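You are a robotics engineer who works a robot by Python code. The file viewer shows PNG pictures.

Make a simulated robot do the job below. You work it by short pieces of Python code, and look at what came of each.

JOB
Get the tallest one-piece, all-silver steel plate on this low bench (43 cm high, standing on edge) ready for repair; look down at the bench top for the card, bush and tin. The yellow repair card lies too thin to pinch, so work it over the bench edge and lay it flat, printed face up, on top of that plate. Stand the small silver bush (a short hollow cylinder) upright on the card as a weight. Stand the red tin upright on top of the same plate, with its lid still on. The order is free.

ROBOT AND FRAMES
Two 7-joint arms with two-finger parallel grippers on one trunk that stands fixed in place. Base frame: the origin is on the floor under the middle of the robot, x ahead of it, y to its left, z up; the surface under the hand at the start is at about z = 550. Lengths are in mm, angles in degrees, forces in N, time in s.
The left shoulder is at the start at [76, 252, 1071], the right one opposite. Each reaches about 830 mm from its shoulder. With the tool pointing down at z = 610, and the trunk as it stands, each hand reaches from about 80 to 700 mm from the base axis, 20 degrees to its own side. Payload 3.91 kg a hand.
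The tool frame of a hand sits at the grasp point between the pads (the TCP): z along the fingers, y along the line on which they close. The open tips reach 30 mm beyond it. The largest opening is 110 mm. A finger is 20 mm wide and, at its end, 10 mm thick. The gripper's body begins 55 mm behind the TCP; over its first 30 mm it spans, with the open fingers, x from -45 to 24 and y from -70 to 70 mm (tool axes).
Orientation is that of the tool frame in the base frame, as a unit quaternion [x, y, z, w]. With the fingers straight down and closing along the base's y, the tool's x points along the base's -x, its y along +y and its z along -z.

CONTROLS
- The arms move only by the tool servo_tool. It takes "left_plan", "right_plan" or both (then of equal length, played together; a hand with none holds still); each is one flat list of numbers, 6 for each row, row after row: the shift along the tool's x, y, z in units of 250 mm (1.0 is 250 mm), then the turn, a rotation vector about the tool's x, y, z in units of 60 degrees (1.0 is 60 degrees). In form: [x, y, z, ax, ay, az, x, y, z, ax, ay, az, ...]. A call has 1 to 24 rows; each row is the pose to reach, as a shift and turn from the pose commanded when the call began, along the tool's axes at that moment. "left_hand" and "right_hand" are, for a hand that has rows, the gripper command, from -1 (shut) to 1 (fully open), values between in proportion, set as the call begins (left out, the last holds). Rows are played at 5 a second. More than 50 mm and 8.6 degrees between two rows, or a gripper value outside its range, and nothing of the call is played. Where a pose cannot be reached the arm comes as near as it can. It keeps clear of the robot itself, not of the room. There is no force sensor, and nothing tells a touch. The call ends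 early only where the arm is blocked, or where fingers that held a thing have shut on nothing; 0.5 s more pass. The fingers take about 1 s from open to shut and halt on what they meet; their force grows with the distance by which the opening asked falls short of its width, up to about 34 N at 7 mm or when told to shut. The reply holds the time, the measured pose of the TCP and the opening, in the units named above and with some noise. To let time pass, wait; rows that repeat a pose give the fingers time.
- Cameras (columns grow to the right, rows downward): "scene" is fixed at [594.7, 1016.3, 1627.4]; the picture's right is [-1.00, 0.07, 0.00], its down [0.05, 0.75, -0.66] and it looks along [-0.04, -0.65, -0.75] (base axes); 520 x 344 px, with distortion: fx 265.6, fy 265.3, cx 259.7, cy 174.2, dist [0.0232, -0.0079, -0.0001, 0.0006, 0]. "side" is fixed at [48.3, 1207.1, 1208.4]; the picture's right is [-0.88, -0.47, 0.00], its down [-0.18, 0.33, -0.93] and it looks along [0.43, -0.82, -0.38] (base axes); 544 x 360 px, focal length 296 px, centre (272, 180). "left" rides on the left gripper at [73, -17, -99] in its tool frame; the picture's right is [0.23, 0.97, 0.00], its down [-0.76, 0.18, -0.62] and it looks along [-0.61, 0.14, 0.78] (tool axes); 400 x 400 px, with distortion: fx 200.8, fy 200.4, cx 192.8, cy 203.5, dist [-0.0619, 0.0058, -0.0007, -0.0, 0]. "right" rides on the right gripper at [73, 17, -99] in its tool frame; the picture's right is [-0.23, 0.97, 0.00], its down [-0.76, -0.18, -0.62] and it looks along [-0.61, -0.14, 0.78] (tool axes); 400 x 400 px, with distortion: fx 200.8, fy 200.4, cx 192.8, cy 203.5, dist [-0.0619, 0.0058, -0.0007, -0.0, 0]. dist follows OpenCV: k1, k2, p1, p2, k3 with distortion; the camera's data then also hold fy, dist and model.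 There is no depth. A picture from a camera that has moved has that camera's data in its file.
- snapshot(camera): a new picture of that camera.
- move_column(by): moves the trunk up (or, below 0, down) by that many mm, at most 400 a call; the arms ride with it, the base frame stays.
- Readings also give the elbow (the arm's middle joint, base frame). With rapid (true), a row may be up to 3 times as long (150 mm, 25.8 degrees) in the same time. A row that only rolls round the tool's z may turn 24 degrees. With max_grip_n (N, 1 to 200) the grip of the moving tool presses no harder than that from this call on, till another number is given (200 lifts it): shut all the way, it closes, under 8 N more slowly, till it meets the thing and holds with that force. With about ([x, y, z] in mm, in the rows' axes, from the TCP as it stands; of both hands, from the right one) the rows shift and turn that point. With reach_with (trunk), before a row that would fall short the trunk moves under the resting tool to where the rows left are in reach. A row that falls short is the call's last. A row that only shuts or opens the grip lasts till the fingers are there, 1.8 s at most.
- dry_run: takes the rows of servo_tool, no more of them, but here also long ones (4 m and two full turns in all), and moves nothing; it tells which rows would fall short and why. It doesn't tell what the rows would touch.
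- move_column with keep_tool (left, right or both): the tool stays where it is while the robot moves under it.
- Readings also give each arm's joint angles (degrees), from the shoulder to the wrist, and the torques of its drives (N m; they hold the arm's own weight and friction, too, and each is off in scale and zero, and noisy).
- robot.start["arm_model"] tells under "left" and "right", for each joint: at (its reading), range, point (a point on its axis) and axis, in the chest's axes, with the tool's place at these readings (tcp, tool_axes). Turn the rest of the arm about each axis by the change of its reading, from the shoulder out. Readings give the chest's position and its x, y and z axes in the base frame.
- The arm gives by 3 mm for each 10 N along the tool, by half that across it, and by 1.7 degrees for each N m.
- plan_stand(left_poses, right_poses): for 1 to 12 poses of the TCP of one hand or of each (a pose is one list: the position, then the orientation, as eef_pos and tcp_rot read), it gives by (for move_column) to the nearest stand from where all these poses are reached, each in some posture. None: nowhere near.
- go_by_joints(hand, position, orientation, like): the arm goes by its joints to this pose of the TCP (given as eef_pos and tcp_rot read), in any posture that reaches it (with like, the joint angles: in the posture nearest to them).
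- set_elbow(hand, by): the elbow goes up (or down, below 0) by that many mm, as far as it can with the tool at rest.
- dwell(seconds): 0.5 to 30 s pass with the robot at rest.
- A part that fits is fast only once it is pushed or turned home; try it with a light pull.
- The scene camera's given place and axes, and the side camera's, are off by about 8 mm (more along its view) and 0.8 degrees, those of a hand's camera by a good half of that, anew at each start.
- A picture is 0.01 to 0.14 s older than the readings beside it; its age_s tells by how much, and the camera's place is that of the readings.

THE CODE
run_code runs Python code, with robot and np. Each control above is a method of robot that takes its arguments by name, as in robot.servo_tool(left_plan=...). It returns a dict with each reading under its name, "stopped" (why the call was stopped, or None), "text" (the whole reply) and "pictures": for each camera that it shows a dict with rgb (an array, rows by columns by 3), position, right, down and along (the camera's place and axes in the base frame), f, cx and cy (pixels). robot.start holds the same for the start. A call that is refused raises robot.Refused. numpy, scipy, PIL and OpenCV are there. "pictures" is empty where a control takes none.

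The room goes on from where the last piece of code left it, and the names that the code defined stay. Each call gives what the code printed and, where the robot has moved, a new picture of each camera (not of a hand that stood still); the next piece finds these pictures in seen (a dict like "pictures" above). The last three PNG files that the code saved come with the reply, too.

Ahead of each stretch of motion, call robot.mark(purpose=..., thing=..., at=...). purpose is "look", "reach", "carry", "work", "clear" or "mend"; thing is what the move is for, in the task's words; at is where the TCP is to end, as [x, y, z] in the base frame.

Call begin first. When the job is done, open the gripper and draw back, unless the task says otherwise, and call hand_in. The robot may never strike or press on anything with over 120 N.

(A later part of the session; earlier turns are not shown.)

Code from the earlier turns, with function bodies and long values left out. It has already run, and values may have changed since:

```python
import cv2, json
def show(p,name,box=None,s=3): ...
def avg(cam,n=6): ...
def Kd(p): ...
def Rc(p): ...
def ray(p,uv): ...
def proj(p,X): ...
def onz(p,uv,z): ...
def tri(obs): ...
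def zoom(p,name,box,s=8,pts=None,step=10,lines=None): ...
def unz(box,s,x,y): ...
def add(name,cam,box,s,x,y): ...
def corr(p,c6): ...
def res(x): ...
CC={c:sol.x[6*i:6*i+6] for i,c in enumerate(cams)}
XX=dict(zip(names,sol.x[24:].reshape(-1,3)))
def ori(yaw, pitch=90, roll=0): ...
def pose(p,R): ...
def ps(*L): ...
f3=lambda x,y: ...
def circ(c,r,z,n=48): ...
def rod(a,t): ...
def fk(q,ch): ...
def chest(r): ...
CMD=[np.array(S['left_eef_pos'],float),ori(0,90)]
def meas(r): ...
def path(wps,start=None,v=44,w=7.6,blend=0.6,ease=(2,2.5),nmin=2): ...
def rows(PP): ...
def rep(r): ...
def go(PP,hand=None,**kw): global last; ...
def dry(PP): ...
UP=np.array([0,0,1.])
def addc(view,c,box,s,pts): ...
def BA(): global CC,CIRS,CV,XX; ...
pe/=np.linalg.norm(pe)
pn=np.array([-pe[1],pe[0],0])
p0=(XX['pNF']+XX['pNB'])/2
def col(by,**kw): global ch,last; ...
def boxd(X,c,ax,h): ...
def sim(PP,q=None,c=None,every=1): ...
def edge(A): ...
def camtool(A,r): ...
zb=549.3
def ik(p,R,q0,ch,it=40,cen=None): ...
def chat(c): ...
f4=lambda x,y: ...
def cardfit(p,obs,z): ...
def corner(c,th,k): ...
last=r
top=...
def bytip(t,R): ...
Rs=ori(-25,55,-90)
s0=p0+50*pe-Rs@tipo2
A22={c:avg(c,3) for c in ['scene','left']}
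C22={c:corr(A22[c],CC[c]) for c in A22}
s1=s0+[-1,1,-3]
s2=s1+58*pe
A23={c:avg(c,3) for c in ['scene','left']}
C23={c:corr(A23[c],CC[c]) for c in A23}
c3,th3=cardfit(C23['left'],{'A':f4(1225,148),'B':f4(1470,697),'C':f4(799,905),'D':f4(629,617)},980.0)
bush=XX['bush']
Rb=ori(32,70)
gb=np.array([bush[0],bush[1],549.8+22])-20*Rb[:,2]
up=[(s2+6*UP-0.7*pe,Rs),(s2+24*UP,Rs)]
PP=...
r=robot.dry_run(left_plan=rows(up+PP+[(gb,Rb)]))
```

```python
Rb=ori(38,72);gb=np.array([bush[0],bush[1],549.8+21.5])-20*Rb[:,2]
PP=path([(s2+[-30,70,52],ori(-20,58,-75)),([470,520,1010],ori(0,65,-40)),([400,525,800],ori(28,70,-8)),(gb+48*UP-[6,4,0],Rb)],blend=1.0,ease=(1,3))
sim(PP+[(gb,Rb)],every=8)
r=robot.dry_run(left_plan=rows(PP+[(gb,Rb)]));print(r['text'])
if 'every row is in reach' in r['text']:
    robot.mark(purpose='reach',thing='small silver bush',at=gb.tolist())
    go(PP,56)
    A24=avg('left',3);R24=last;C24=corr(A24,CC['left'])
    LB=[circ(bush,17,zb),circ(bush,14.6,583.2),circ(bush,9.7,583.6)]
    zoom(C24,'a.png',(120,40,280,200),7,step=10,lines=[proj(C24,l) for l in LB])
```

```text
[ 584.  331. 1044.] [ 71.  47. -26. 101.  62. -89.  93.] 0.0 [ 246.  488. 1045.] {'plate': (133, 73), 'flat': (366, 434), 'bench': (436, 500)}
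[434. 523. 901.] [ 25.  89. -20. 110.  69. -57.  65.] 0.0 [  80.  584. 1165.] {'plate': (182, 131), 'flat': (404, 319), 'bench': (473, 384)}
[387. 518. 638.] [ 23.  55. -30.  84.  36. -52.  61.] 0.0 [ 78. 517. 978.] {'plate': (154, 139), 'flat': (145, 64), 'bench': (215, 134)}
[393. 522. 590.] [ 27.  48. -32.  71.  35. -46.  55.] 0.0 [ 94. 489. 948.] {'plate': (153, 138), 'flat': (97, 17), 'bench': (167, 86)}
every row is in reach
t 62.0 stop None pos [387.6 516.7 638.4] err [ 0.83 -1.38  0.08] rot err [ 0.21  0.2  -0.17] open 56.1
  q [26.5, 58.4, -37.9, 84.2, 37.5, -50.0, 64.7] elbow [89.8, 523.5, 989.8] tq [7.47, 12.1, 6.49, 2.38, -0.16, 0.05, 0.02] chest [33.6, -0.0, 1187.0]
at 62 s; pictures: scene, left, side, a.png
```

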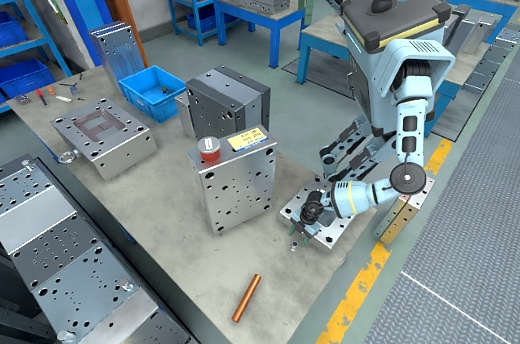

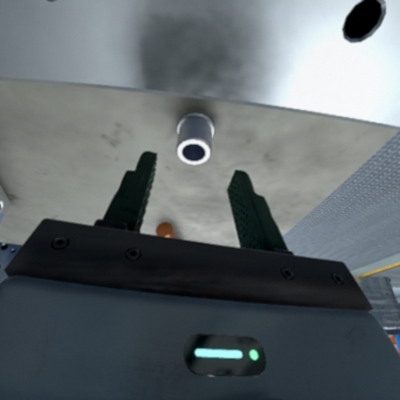

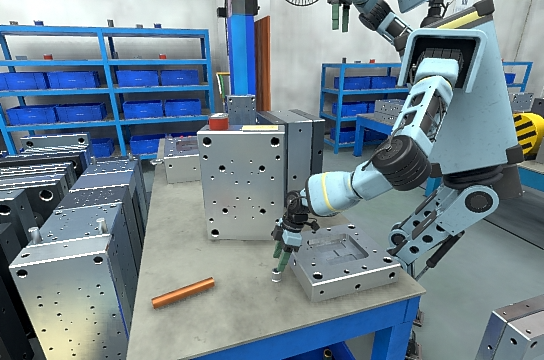

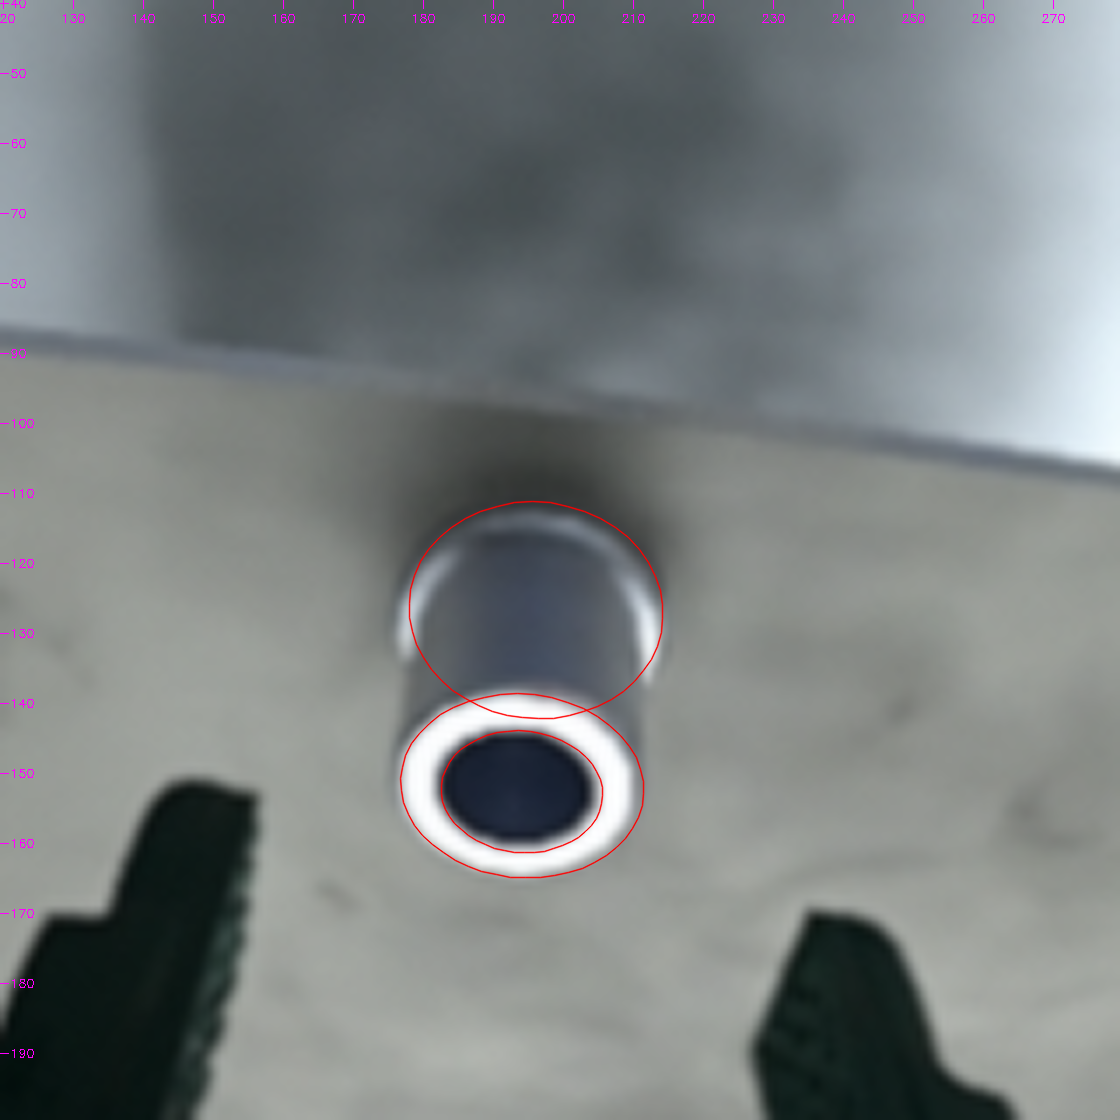

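```python
robot.mark(purpose='reach',thing='small silver bush',at=gb.tolist())
go(path([(gb,Rb)],v=22,ease=(0,3)))
go([tuple(CMD)],0,max_grip_n=16)
R25=last;A25=avg('left',3)
Rbp=ori(0,72);p,R=meas(R25);bin_=R.T@(np.array([bush[0],bush[1],549.8])-p);bin_[1]=0
gbp=np.array([c3[0],c3[1],980.5])+1.5*pn-Rbp@bin_;print(bin_,gbp)
assert 24<last['left_opening']<32
robot.mark(purpose='carry',thing='small silver bush',at=gbp.tolist())
go([(gb+3*UP,Rb),(gb+8*UP,Rb)])
A26=avg('left',3)
zoom(A25,'a.png',(140,120,260,240),7)
zoom(A26,'b.png',(140,120,260,240),7)
PP=path([(gb+[10,0,130],Rb),([470,490,1050],ori(12,72)),(gbp+[-30,50,45],Rbp),(gbp+15*UP,Rbp)],blend=0.8,ease=(3,3),v=40);print(len(PP))
sim(PP+[(gbp,Rbp),(gbp+[-25,0,70],ori(0,62))]);dry(PP+[(gbp,Rbp)])
```

```text
t 63.1 stop None pos [394.2 520.9 591.9] err [ 1.43 -1.18  1.58] rot err [ 0.21  0.2  -0.17] open 56.1
  q [29.8, 51.1, -39.5, 71.3, 36.6, -44.6, 59.1] elbow [105.6, 498.4, 961.0] tq [8.66, 10.72, 5.64, 1.99, -0.21, 0.24, -0.04] chest [33.6, -0.0, 1187.0]
t 65.0 stop None pos [394.4 520.8 591.9] err [ 1.63 -1.28  1.58] rot err [0.29 0.21 0.1 ] open 33.1
  q [29.8, 51.0, -39.4, 71.3, 36.4, -44.8, 59.5] elbow [105.6, 498.4, 961.0] tq [8.14, 10.79, 5.81, 2.11, -0.13, 0.15, -0.02] chest [33.6, -0.0, 1187.0]
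[ 7.61  0.   41.81] [ 570.12  299.33 1022.61]
Traceback (most recent call last):
  File "code48", line 8, in <module>
    assert 24<last['left_opening']<32
           ^^^^^^^^^^^^^^^^^^^^^^^^^^
AssertionError
at 65 s; pictures: scene, left, side
```

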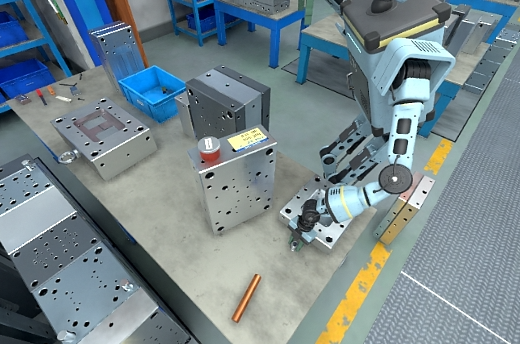

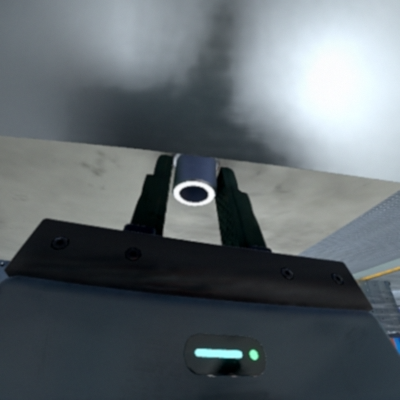

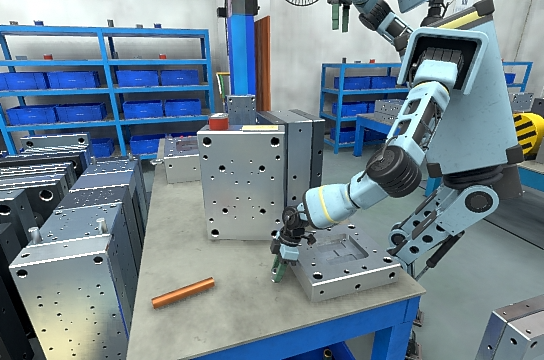

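```python
A25=avg('left',4)
def gam(A,g=0.6): t=dict(A);t['rgb']=255*(t['rgb']/255)**g;return t
zoom(gam(A25),'a.png',(140,130,260,240),9)
zoom(avg('side',3),'b.png',(250,220,330,300),12)
print(A25['age_s'])
```

```text
0.102
at 65 s; pictures: a.png, b.png
```

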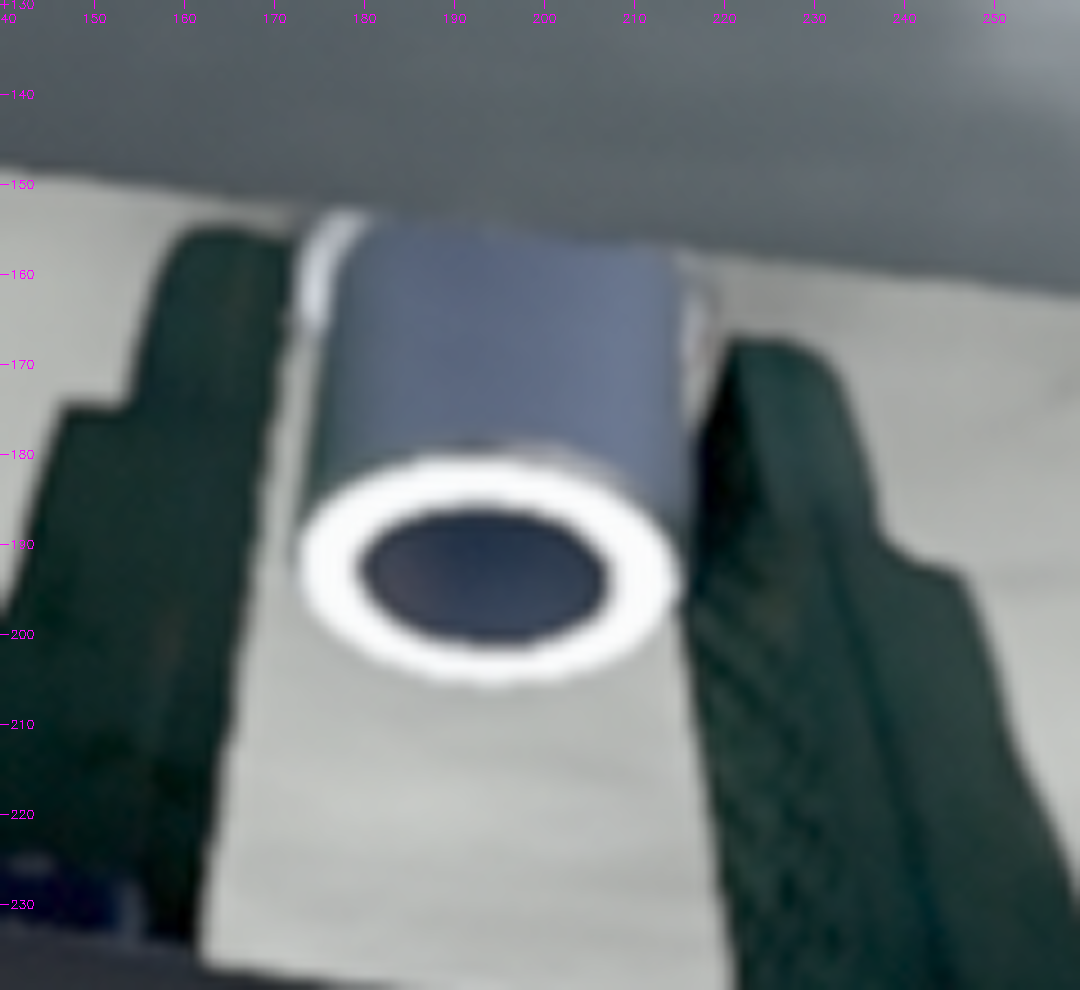

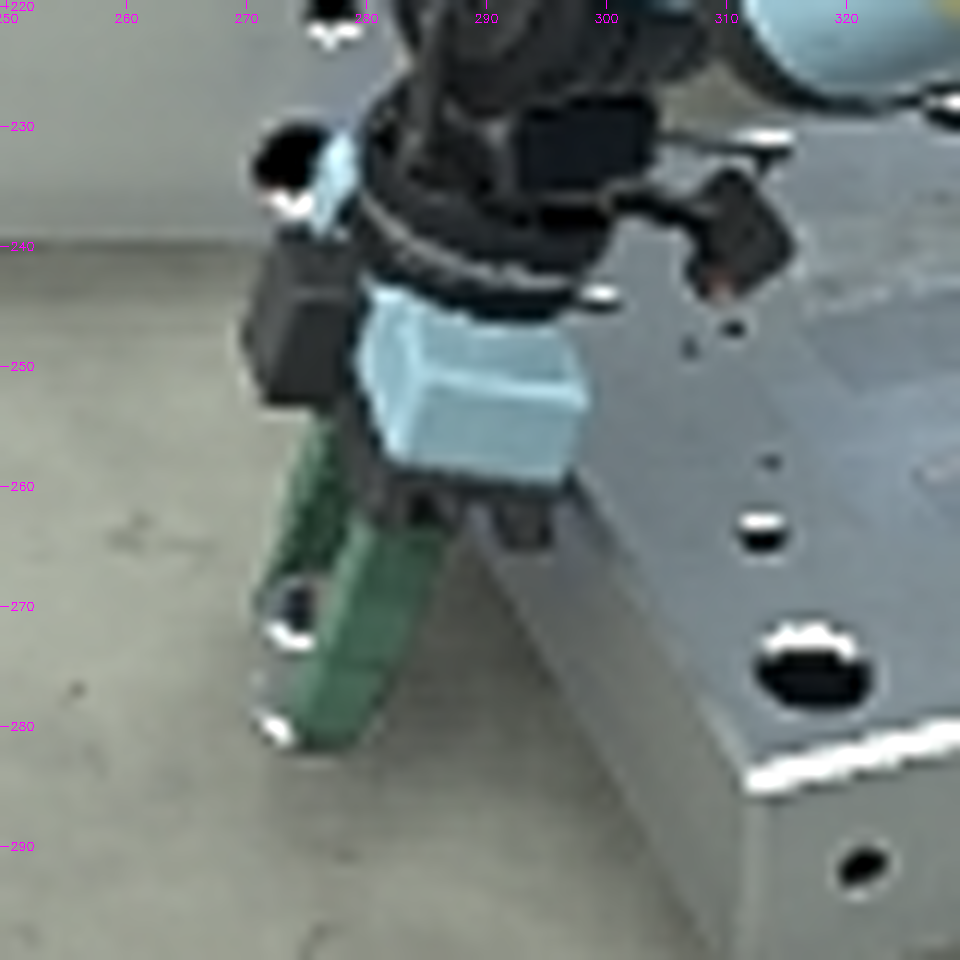

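```python
robot.mark(purpose='carry',thing='small silver bush',at=gbp.tolist())
go([(gb+2*UP,Rb),(gb+5*UP,Rb)])
def hole(A):
    im=A['rgb'].mean(2)[175:212,170:220];n,lab,st,ce=cv2.connectedComponentsWithStats((im>225).astype(np.uint8));i=1+np.argmax(st[1:,4]);return ce[i]+[170,175],st[i,4]
A26=avg('left',3)
r=robot.dwell(seconds=0.6);rep(r);A27=avg('left',3)
print([hole(A) for A in(A25,A26,A27)])
zoom(gam(A27),'a.png',(140,130,260,240),9)
PP=path([(gb+[10,0,130],Rb),([470,490,1050],ori(12,72)),(gbp+[-30,50,45],Rbp),(gbp+15*UP,Rbp)],blend=0.8,ease=(3,3),v=40);print(len(PP))
sim(PP+[(gbp,Rbp),(gbp+[-25,0,70],ori(0,62))]);dry(PP+[(gbp,Rbp)])
```

```text
t 66.0 stop None pos [394.1 521.8 595.7] err [ 1.33 -0.28  0.38] rot err [0.29 0.21 0.1 ] open 31.8
  q [29.5, 51.7, -39.2, 72.5, 36.6, -45.4, 59.8] elbow [102.6, 502.8, 964.0] tq [8.23, 11.72, 6.34, 2.45, -0.15, 0.19, -0.01] chest [33.7, 0.1, 1187.0]
t 66.6 stop None pos [394.  521.8 595.7] err [ 1.23 -0.28  0.38] rot err [0.29 0.21 0.1 ] open 31.8
  q [29.5, 51.7, -39.2, 72.5, 36.6, -45.4, 59.8] elbow [102.6, 502.8, 964.0] tq [8.68, 11.25, 6.29, 2.21, -0.2, 0.2, -0.02] chest [33.6, 0.1, 1187.0]
[(array([194.07, 192.54]), np.int32(269)), (array([193.27, 192.63]), np.int32(284)), (array([193.18, 192.56]), np.int32(273))]
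20
[394. 522. 605.] [ 28.  52. -37.  75.  37. -46.  59.] 0.0 [ 98. 505. 966.] {'plate': (153, 138), 'flat': (111, 32), 'bench': (181, 101)}
[395. 522. 625.] [ 27.  54. -35.  79.  37. -49.  60.] 0.0 [ 92. 513. 975.] {'plate': (152, 137), 'flat': (131, 51), 'bench': (201, 120)}
[398. 522. 654.] [ 26.  58. -33.  85.  39. -53.  61.] 0.0 [ 87. 524. 990.] {'plate': (150, 136), 'flat': (160, 80), 'bench': (230, 150)}
[401. 522. 693.] [ 25.  62. -30.  91.  41. -57.  62.] 0.0 [  83.  539. 1011.] {'plate': (148, 134), 'flat': (200, 120), 'bench': (270, 189)}
[406. 520. 733.] [ 24.  66. -28.  97.  44. -60.  62.] 0.0 [  82.  551. 1033.] {'plate': (145, 131), 'flat': (239, 159), 'bench': (309, 228)}
[413. 517. 771.] [ 25.  70. -26. 101.  48. -63.  61.] 0.0 [  84.  560. 1055.] {'plate': (142, 127), 'flat': (277, 197), 'bench': (347, 267)}
[421. 513. 810.] [ 27.  73. -24. 105.  53. -66.  58.] 0.0 [  86.  567. 1075.] {'plate': (138, 123), 'flat': (316, 235), 'bench': (386, 305)}
[429. 510. 848.] [ 29.  76. -23. 108.  57. -69.  55.] 0.0 [  89.  572. 1093.] {'plate': (140, 118), 'flat': (354, 274), 'bench': (424, 343)}
[437. 506. 886.] [ 32.  78. -21. 109.  61. -72.  51.] 0.0 [  92.  575. 1107.] {'plate': (150, 114), 'flat': (386, 312), 'bench': (456, 382)}
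[444. 502. 925.] [ 37.  79. -20. 110.  65. -77.  47.] 0.0 [  97.  576. 1115.] {'plate': (166, 107), 'flat': (417, 351), 'bench': (487, 420)}
[452. 498. 963.] [ 43.  78. -18. 110.  68. -83.  43.] 0.0 [ 105.  575. 1116.] {'plate': (187, 109), 'flat': (442, 389), 'bench': (509, 459)}
[ 461.  494. 1002.] [ 50.  76. -18. 109.  70. -90.  38.] 0.0 [ 118.  572. 1113.] {'plate': (212, 121), 'flat': (443, 427), 'bench': (505, 497)}
[ 472.  482. 1037.] [ 59.  71. -19. 108.  70. -98.  35.] 0.0 [ 144.  564. 1104.] {'plate': (227, 135), 'flat': (431, 462), 'bench': (495, 532)}
[ 489.  451. 1054.] [  68.   65.  -23.  107.   68. -104.   34.] 0.0 [ 178.  548. 1093.] {'plate': (214, 132), 'flat': (415, 479), 'bench': (483, 549)}
[ 507.  416. 1059.] [  73.   59.  -27.  106.   66. -107.   34.] 0.0 [ 210.  530. 1085.] {'plate': (194, 127), 'flat': (405, 485), 'bench': (475, 555)}
[ 524.  381. 1062.] [  77.   53.  -30.  105.   64. -109.   34.] 0.0 [ 239.  510. 1081.] {'plate': (176, 128), 'flat': (401, 489), 'bench': (471, 558)}
[ 543.  347. 1059.] [  80.   48.  -34.  103.   61. -109.   34.] 0.0 [ 264.  488. 1077.] {'plate': (155, 125), 'flat': (398, 488), 'bench': (468, 555)}
[ 556.  322. 1050.] [  82.   44.  -36.  101.   59. -108.   35.] 0.0 [ 279.  471. 1073.] {'plate': (137, 116), 'flat': (393, 480), 'bench': (463, 545)}
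[ 566.  307. 1042.] [  82.   42.  -38.   99.   57. -108.   36.] 0.0 [ 287.  460. 1069.] {'plate': (125, 108), 'flat': (390, 474), 'bench': (460, 537)}
[ 570.  299. 1038.] [  82.   41.  -39.   98.   56. -107.   36.] 0.0 [ 291.  454. 1067.] {'plate': (118, 104), 'flat': (388, 470), 'bench': (458, 533)}
[ 570.  299. 1023.] [  80.   41.  -39.   98.   55. -106.   36.] 0.0 [ 287.  455. 1060.] {'plate': (109, 89), 'flat': (380, 456), 'bench': (450, 518)}
[ 545.  299. 1093.] [  83.   45.  -34.  110.   56. -108.   41.] 0.0 [ 278.  474. 1078.] {'plate': (159, 151), 'flat': (399, 513), 'bench': (469, 580)}
every row is in reach
at 67 s; pictures: scene, left, side, a.png
```

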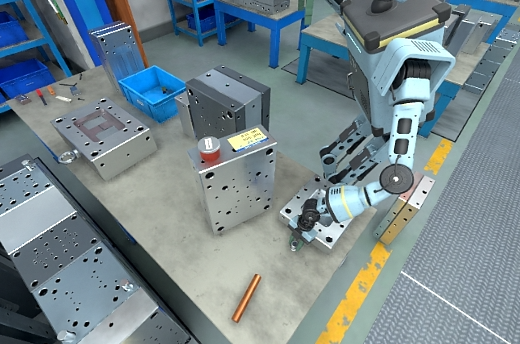

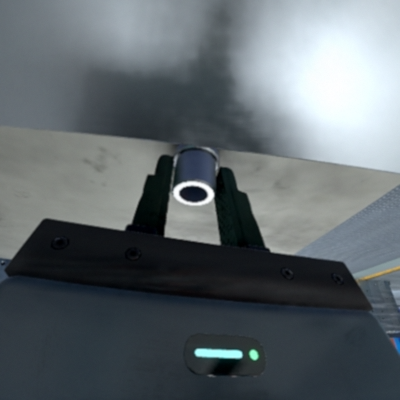

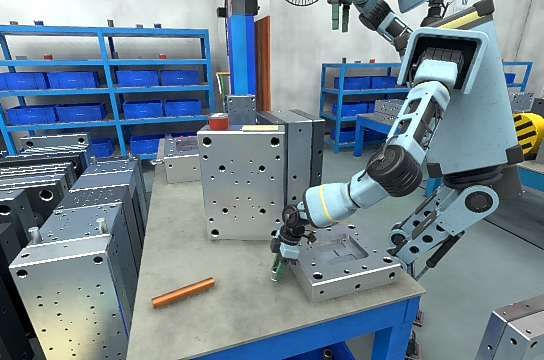

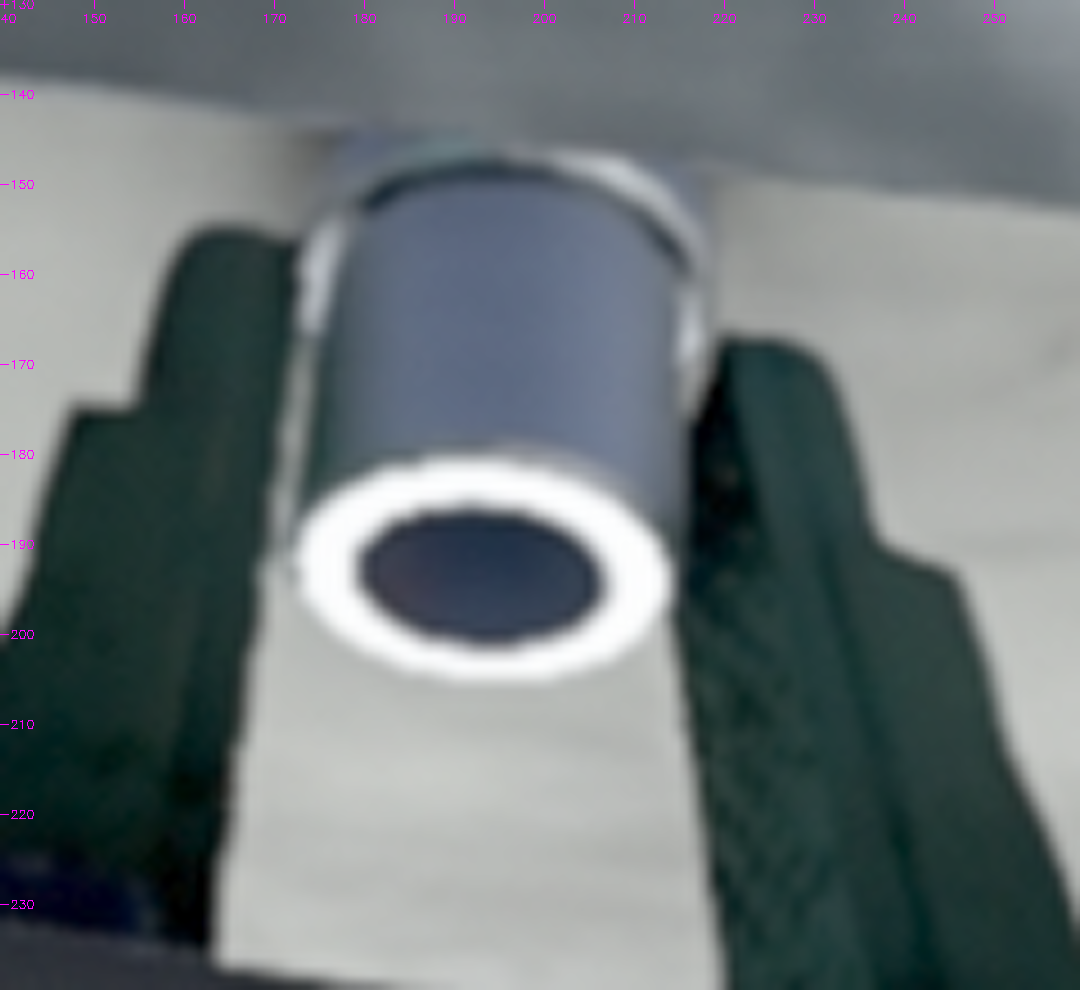

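```python
robot.mark(purpose='carry',thing='small silver bush',at=gbp.tolist())
go(PP)
A28={c:avg(c,3) for c in ['side','left']};R28=last
C28={c:corr(A28[c],CC[c]) for c in A28}
zoom(C28['left'],'a.png',(60,20,340,260),4,step=20,lines=[proj(C28['left'],[corner(c3,th3,k) for k in 'ABCDA'])])
zoom(gam(A28['left']),'b.png',(140,130,260,240),9)
zoom(A28['side'],'c.png',(190,80,300,150),10)
```

```text
t 71.1 stop None pos [ 571.4  299.5 1037. ] err [ 1.28  0.17 -0.61] rot err [0.21 0.17 0.15] open 31.8
  q [86.5, 43.8, -45.7, 98.2, 60.9, -103.5, 38.7] elbow [291.8, 466.6, 1086.6] tq [17.37, 2.9, 8.68, 2.06, -0.13, 0.39, -0.05] chest [33.8, -0.0, 1186.6]
at 71 s; pictures: scene, left, side, a.png, b.png, c.png
```

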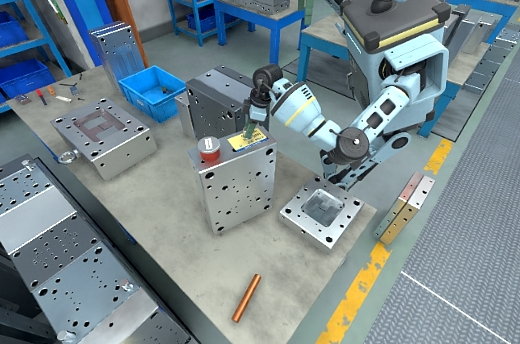

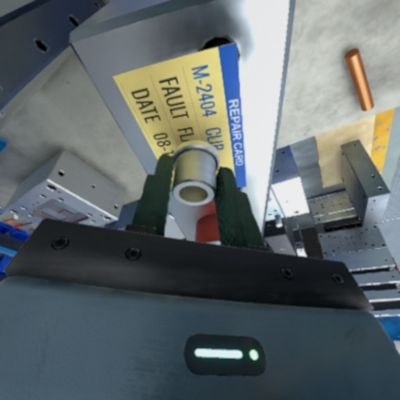

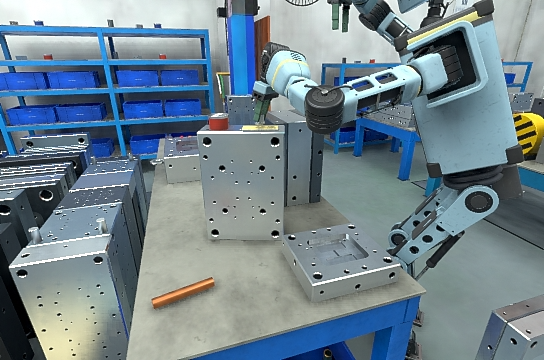

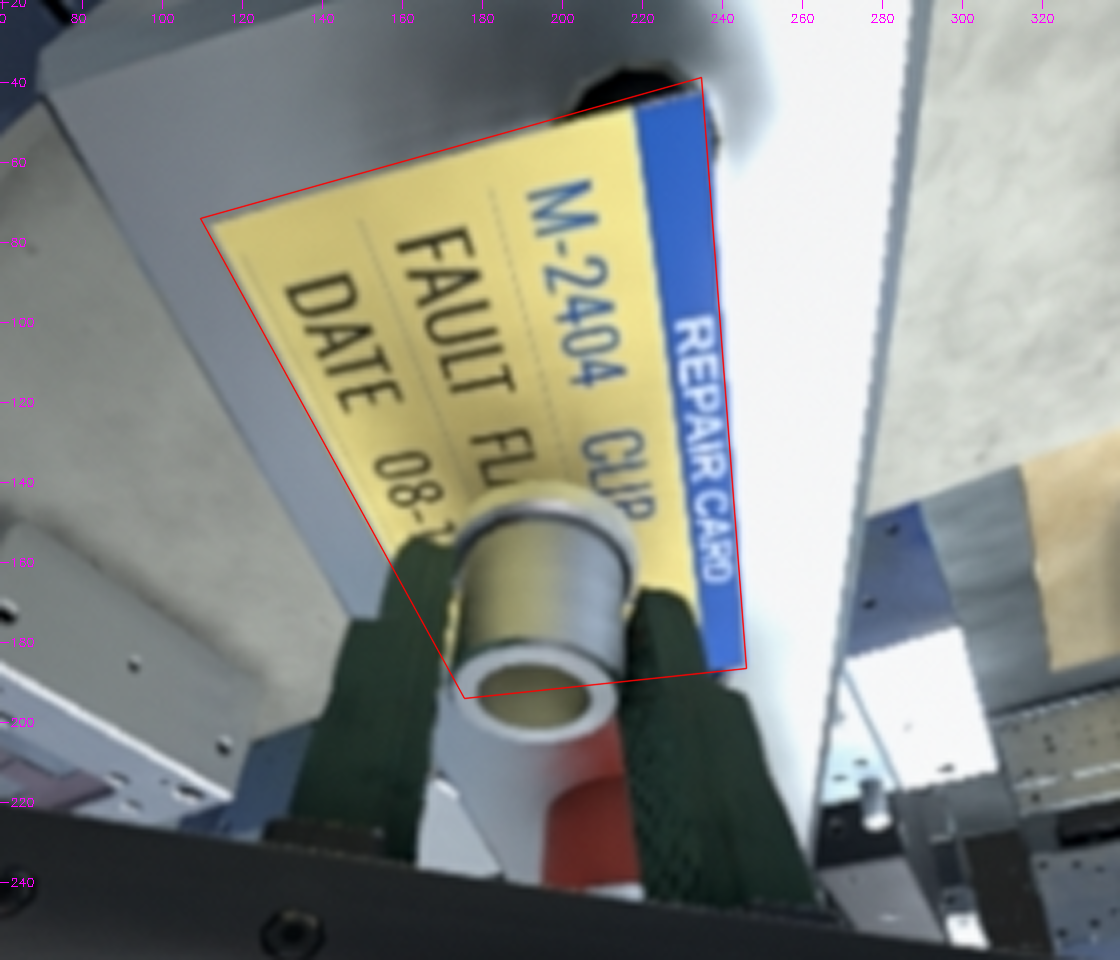

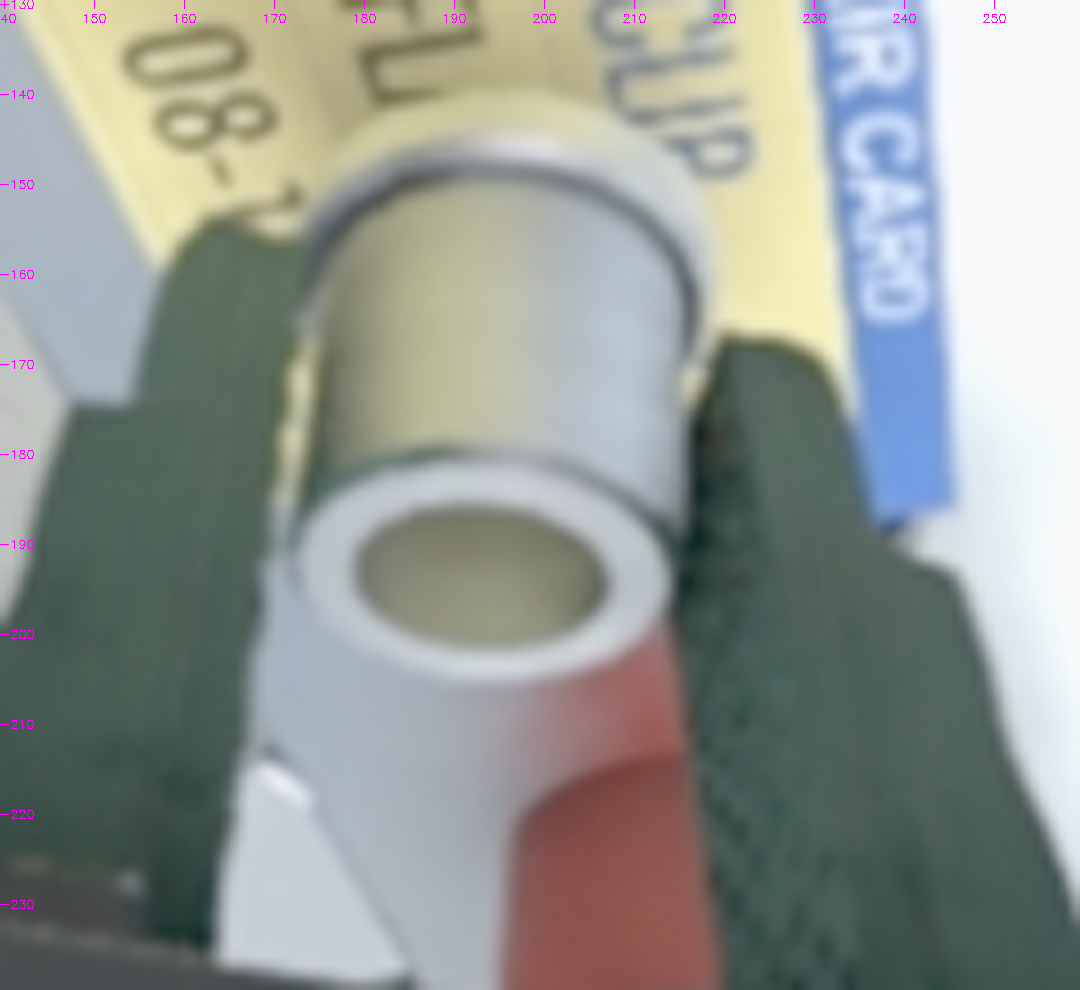

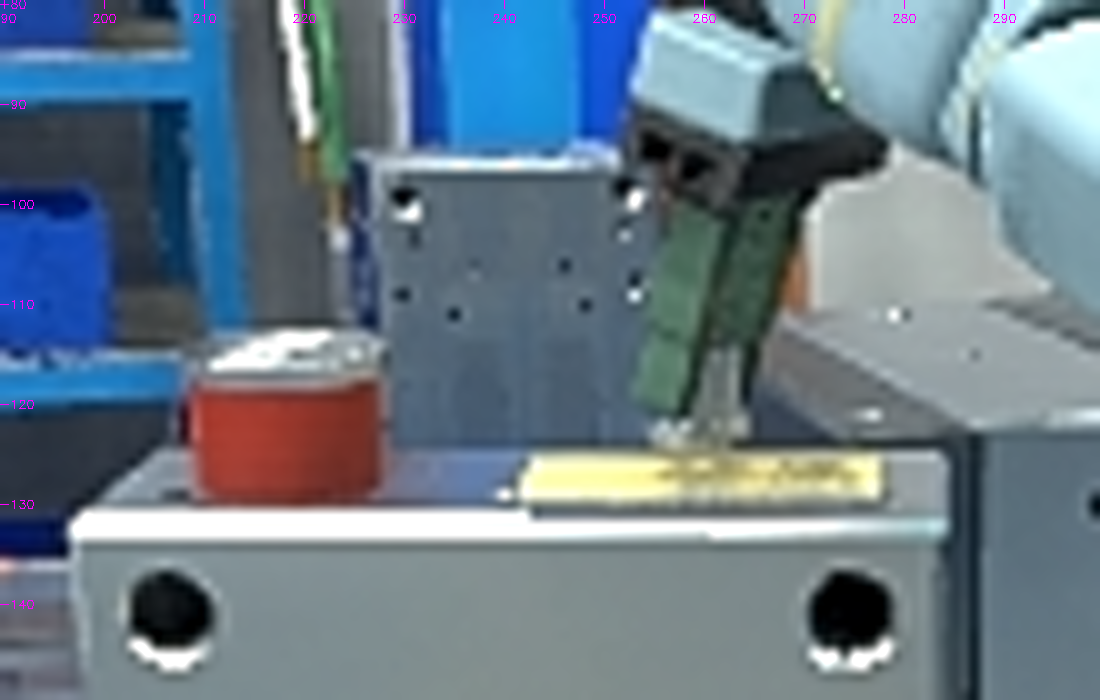

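```python
g3=gbp.copy();g3[2]=1021.0
robot.mark(purpose='carry',thing='small silver bush',at=g3.tolist())
go([(g3+9*UP,Rbp),(g3+4*UP,Rbp),(g3+1.5*UP,Rbp),(g3,Rbp)])
A29={c:avg(c,3) for c in ['side','left']};R29=last
zoom(A29['left'],'a.png',(140,110,260,230),8)
zoom(A29['side'],'c.png',(190,80,300,150),10)
PP=path([(g3+[-8,0,50],ori(0,70)),([490,370,1115],ori(0,62))],v=30,ease=(2,2),blend=.5);sim(PP);dry(PP)
```

```text
t 72.1 stop None pos [ 570.2  298.4 1023.1] err [ 0.08 -0.93  2.1 ] rot err [ 0.23 -0.06  0.04] open 31.8
  q [84.6, 44.2, -46.0, 98.7, 59.9, -101.8, 38.9] elbow [285.7, 470.6, 1080.3] tq [15.75, 2.81, 7.7, 1.48, -0.05, 0.36, -0.09] chest [33.6, -0.0, 1186.7]
[ 569.  299. 1030.] [  85.   44.  -45.   99.   60. -103.   39.] 0.0 [ 285.  468. 1081.] {'plate': (122, 95), 'flat': (401, 462), 'bench': (471, 525)}
[ 566.  300. 1047.] [  86.   44.  -44.  100.   60. -104.   39.] 0.0 [ 287.  468. 1085.] {'plate': (134, 112), 'flat': (406, 478), 'bench': (476, 541)}
[ 557.  305. 1070.] [  87.   45.  -42.  102.   62. -107.   39.] 0.0 [ 285.  474. 1093.] {'plate': (152, 134), 'flat': (413, 499), 'bench': (483, 564)}
[ 541.  320. 1084.] [  86.   49.  -39.  107.   63. -107.   40.] 0.0 [ 270.  490. 1096.] {'plate': (169, 146), 'flat': (416, 508), 'bench': (486, 576)}
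[ 524.  337. 1094.] [  84.   53.  -36.  111.   65. -106.   40.] 0.0 [ 251.  507. 1099.] {'plate': (187, 156), 'flat': (419, 516), 'bench': (489, 585)}
[ 507.  353. 1105.] [  82.   57.  -33.  114.   67. -105.   40.] 0.0 [ 231.  523. 1104.] {'plate': (207, 166), 'flat': (424, 525), 'bench': (494, 594)}
[ 496.  364. 1112.] [  81.   60.  -31.  117.   69. -104.   39.] 0.0 [ 216.  533. 1108.] {'plate': (221, 173), 'flat': (429, 530), 'bench': (499, 600)}
[ 490.  370. 1115.] [  80.   62.  -30.  118.   69. -104.   39.] 0.0 [ 208.  538. 1110.] {'plate': (229, 176), 'flat': (431, 533), 'bench': (501, 603)}
every row is in reach
at 72 s; pictures: scene, left, side, a.png, c.png
```

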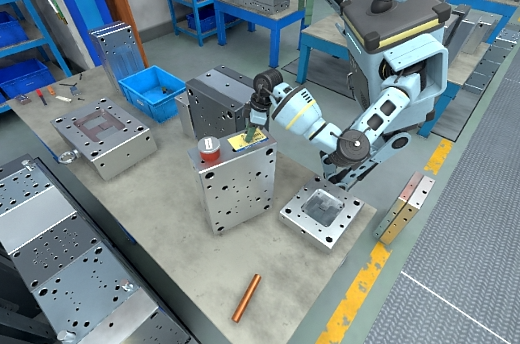

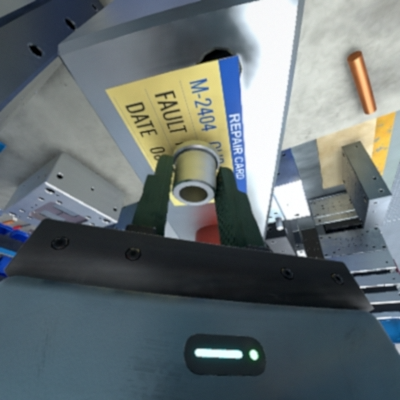

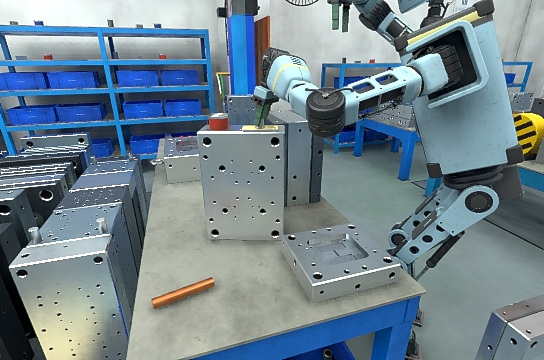

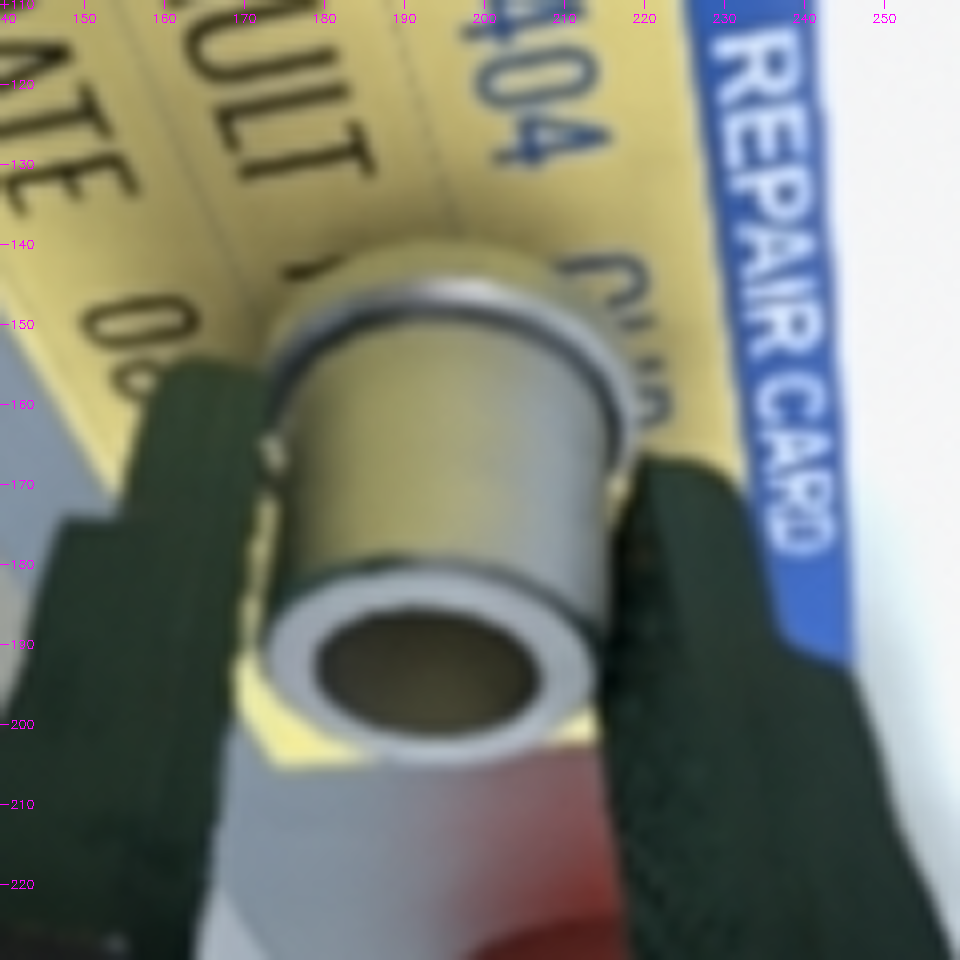

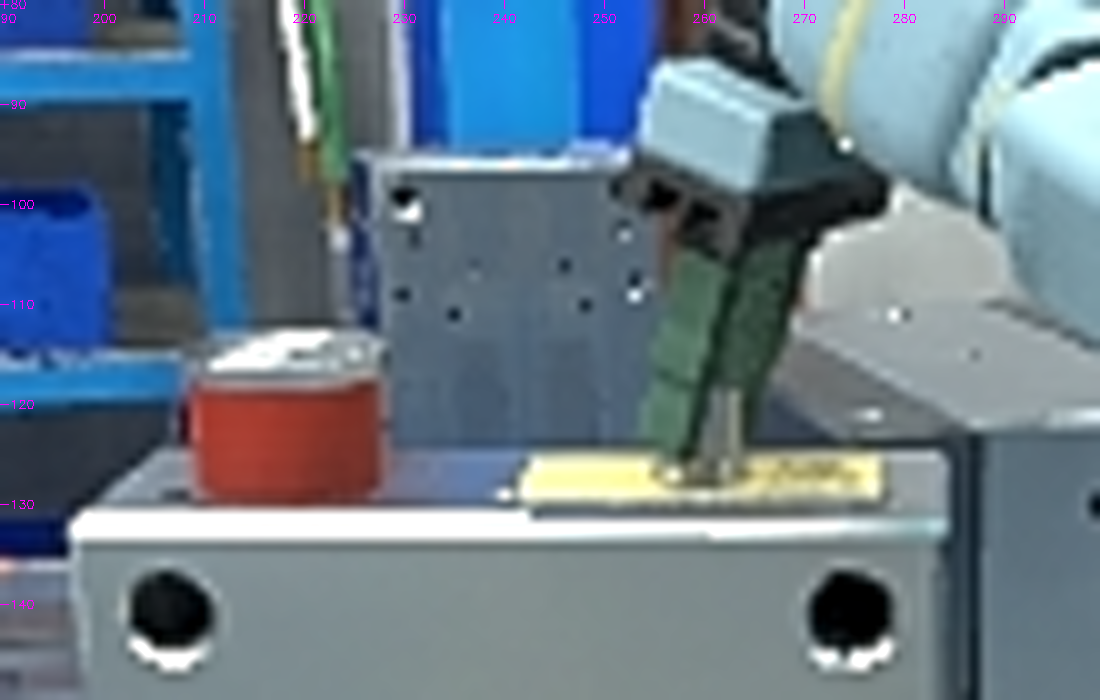

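```python
robot.mark(purpose='clear',thing='small silver bush',at=[490,370,1115])
go([tuple(CMD)],75)
assert last['left_opening']>60
go(PP)
A30={c:avg(c,4) for c in ['scene','side','left']}
C30={c:corr(A30[c],CC[c]) for c in A30}
zoom(A30['left'],'a.png',(0,60,300,260),5,step=20)
zoom(A30['side'],'b.png',(190,90,300,150),11)
zoom(A30['scene'],'c.png',(180,112,290,182),11)
```

```text
t 72.9 stop None pos [ 569.9  299.1 1020.9] err [-0.22 -0.23 -0.1 ] rot err [ 0.23 -0.06  0.04] open 75.4
  q [84.5, 44.2, -45.9, 98.8, 59.9, -101.7, 38.9] elbow [283.6, 471.4, 1077.8] tq [17.43, 2.32, 7.97, 1.74, -0.14, 0.22, -0.02] chest [33.7, -0.0, 1186.6]
t 74.9 stop None pos [ 489.4  368.2 1115.6] err [-0.6 -1.8  0.6] rot err [ 0.19 -0.02  0.17] open 75.4
  q [85.2, 65.2, -37.6, 117.8, 72.0, -99.5, 41.2] elbow [201.1, 546.4, 1132.5] tq [12.93, 3.69, 7.85, -0.39, -0.22, 0.28, 0.02] chest [31.9, -0.6, 1187.1]
at 75 s; pictures: scene, left, side, a.png, b.png, c.png
```

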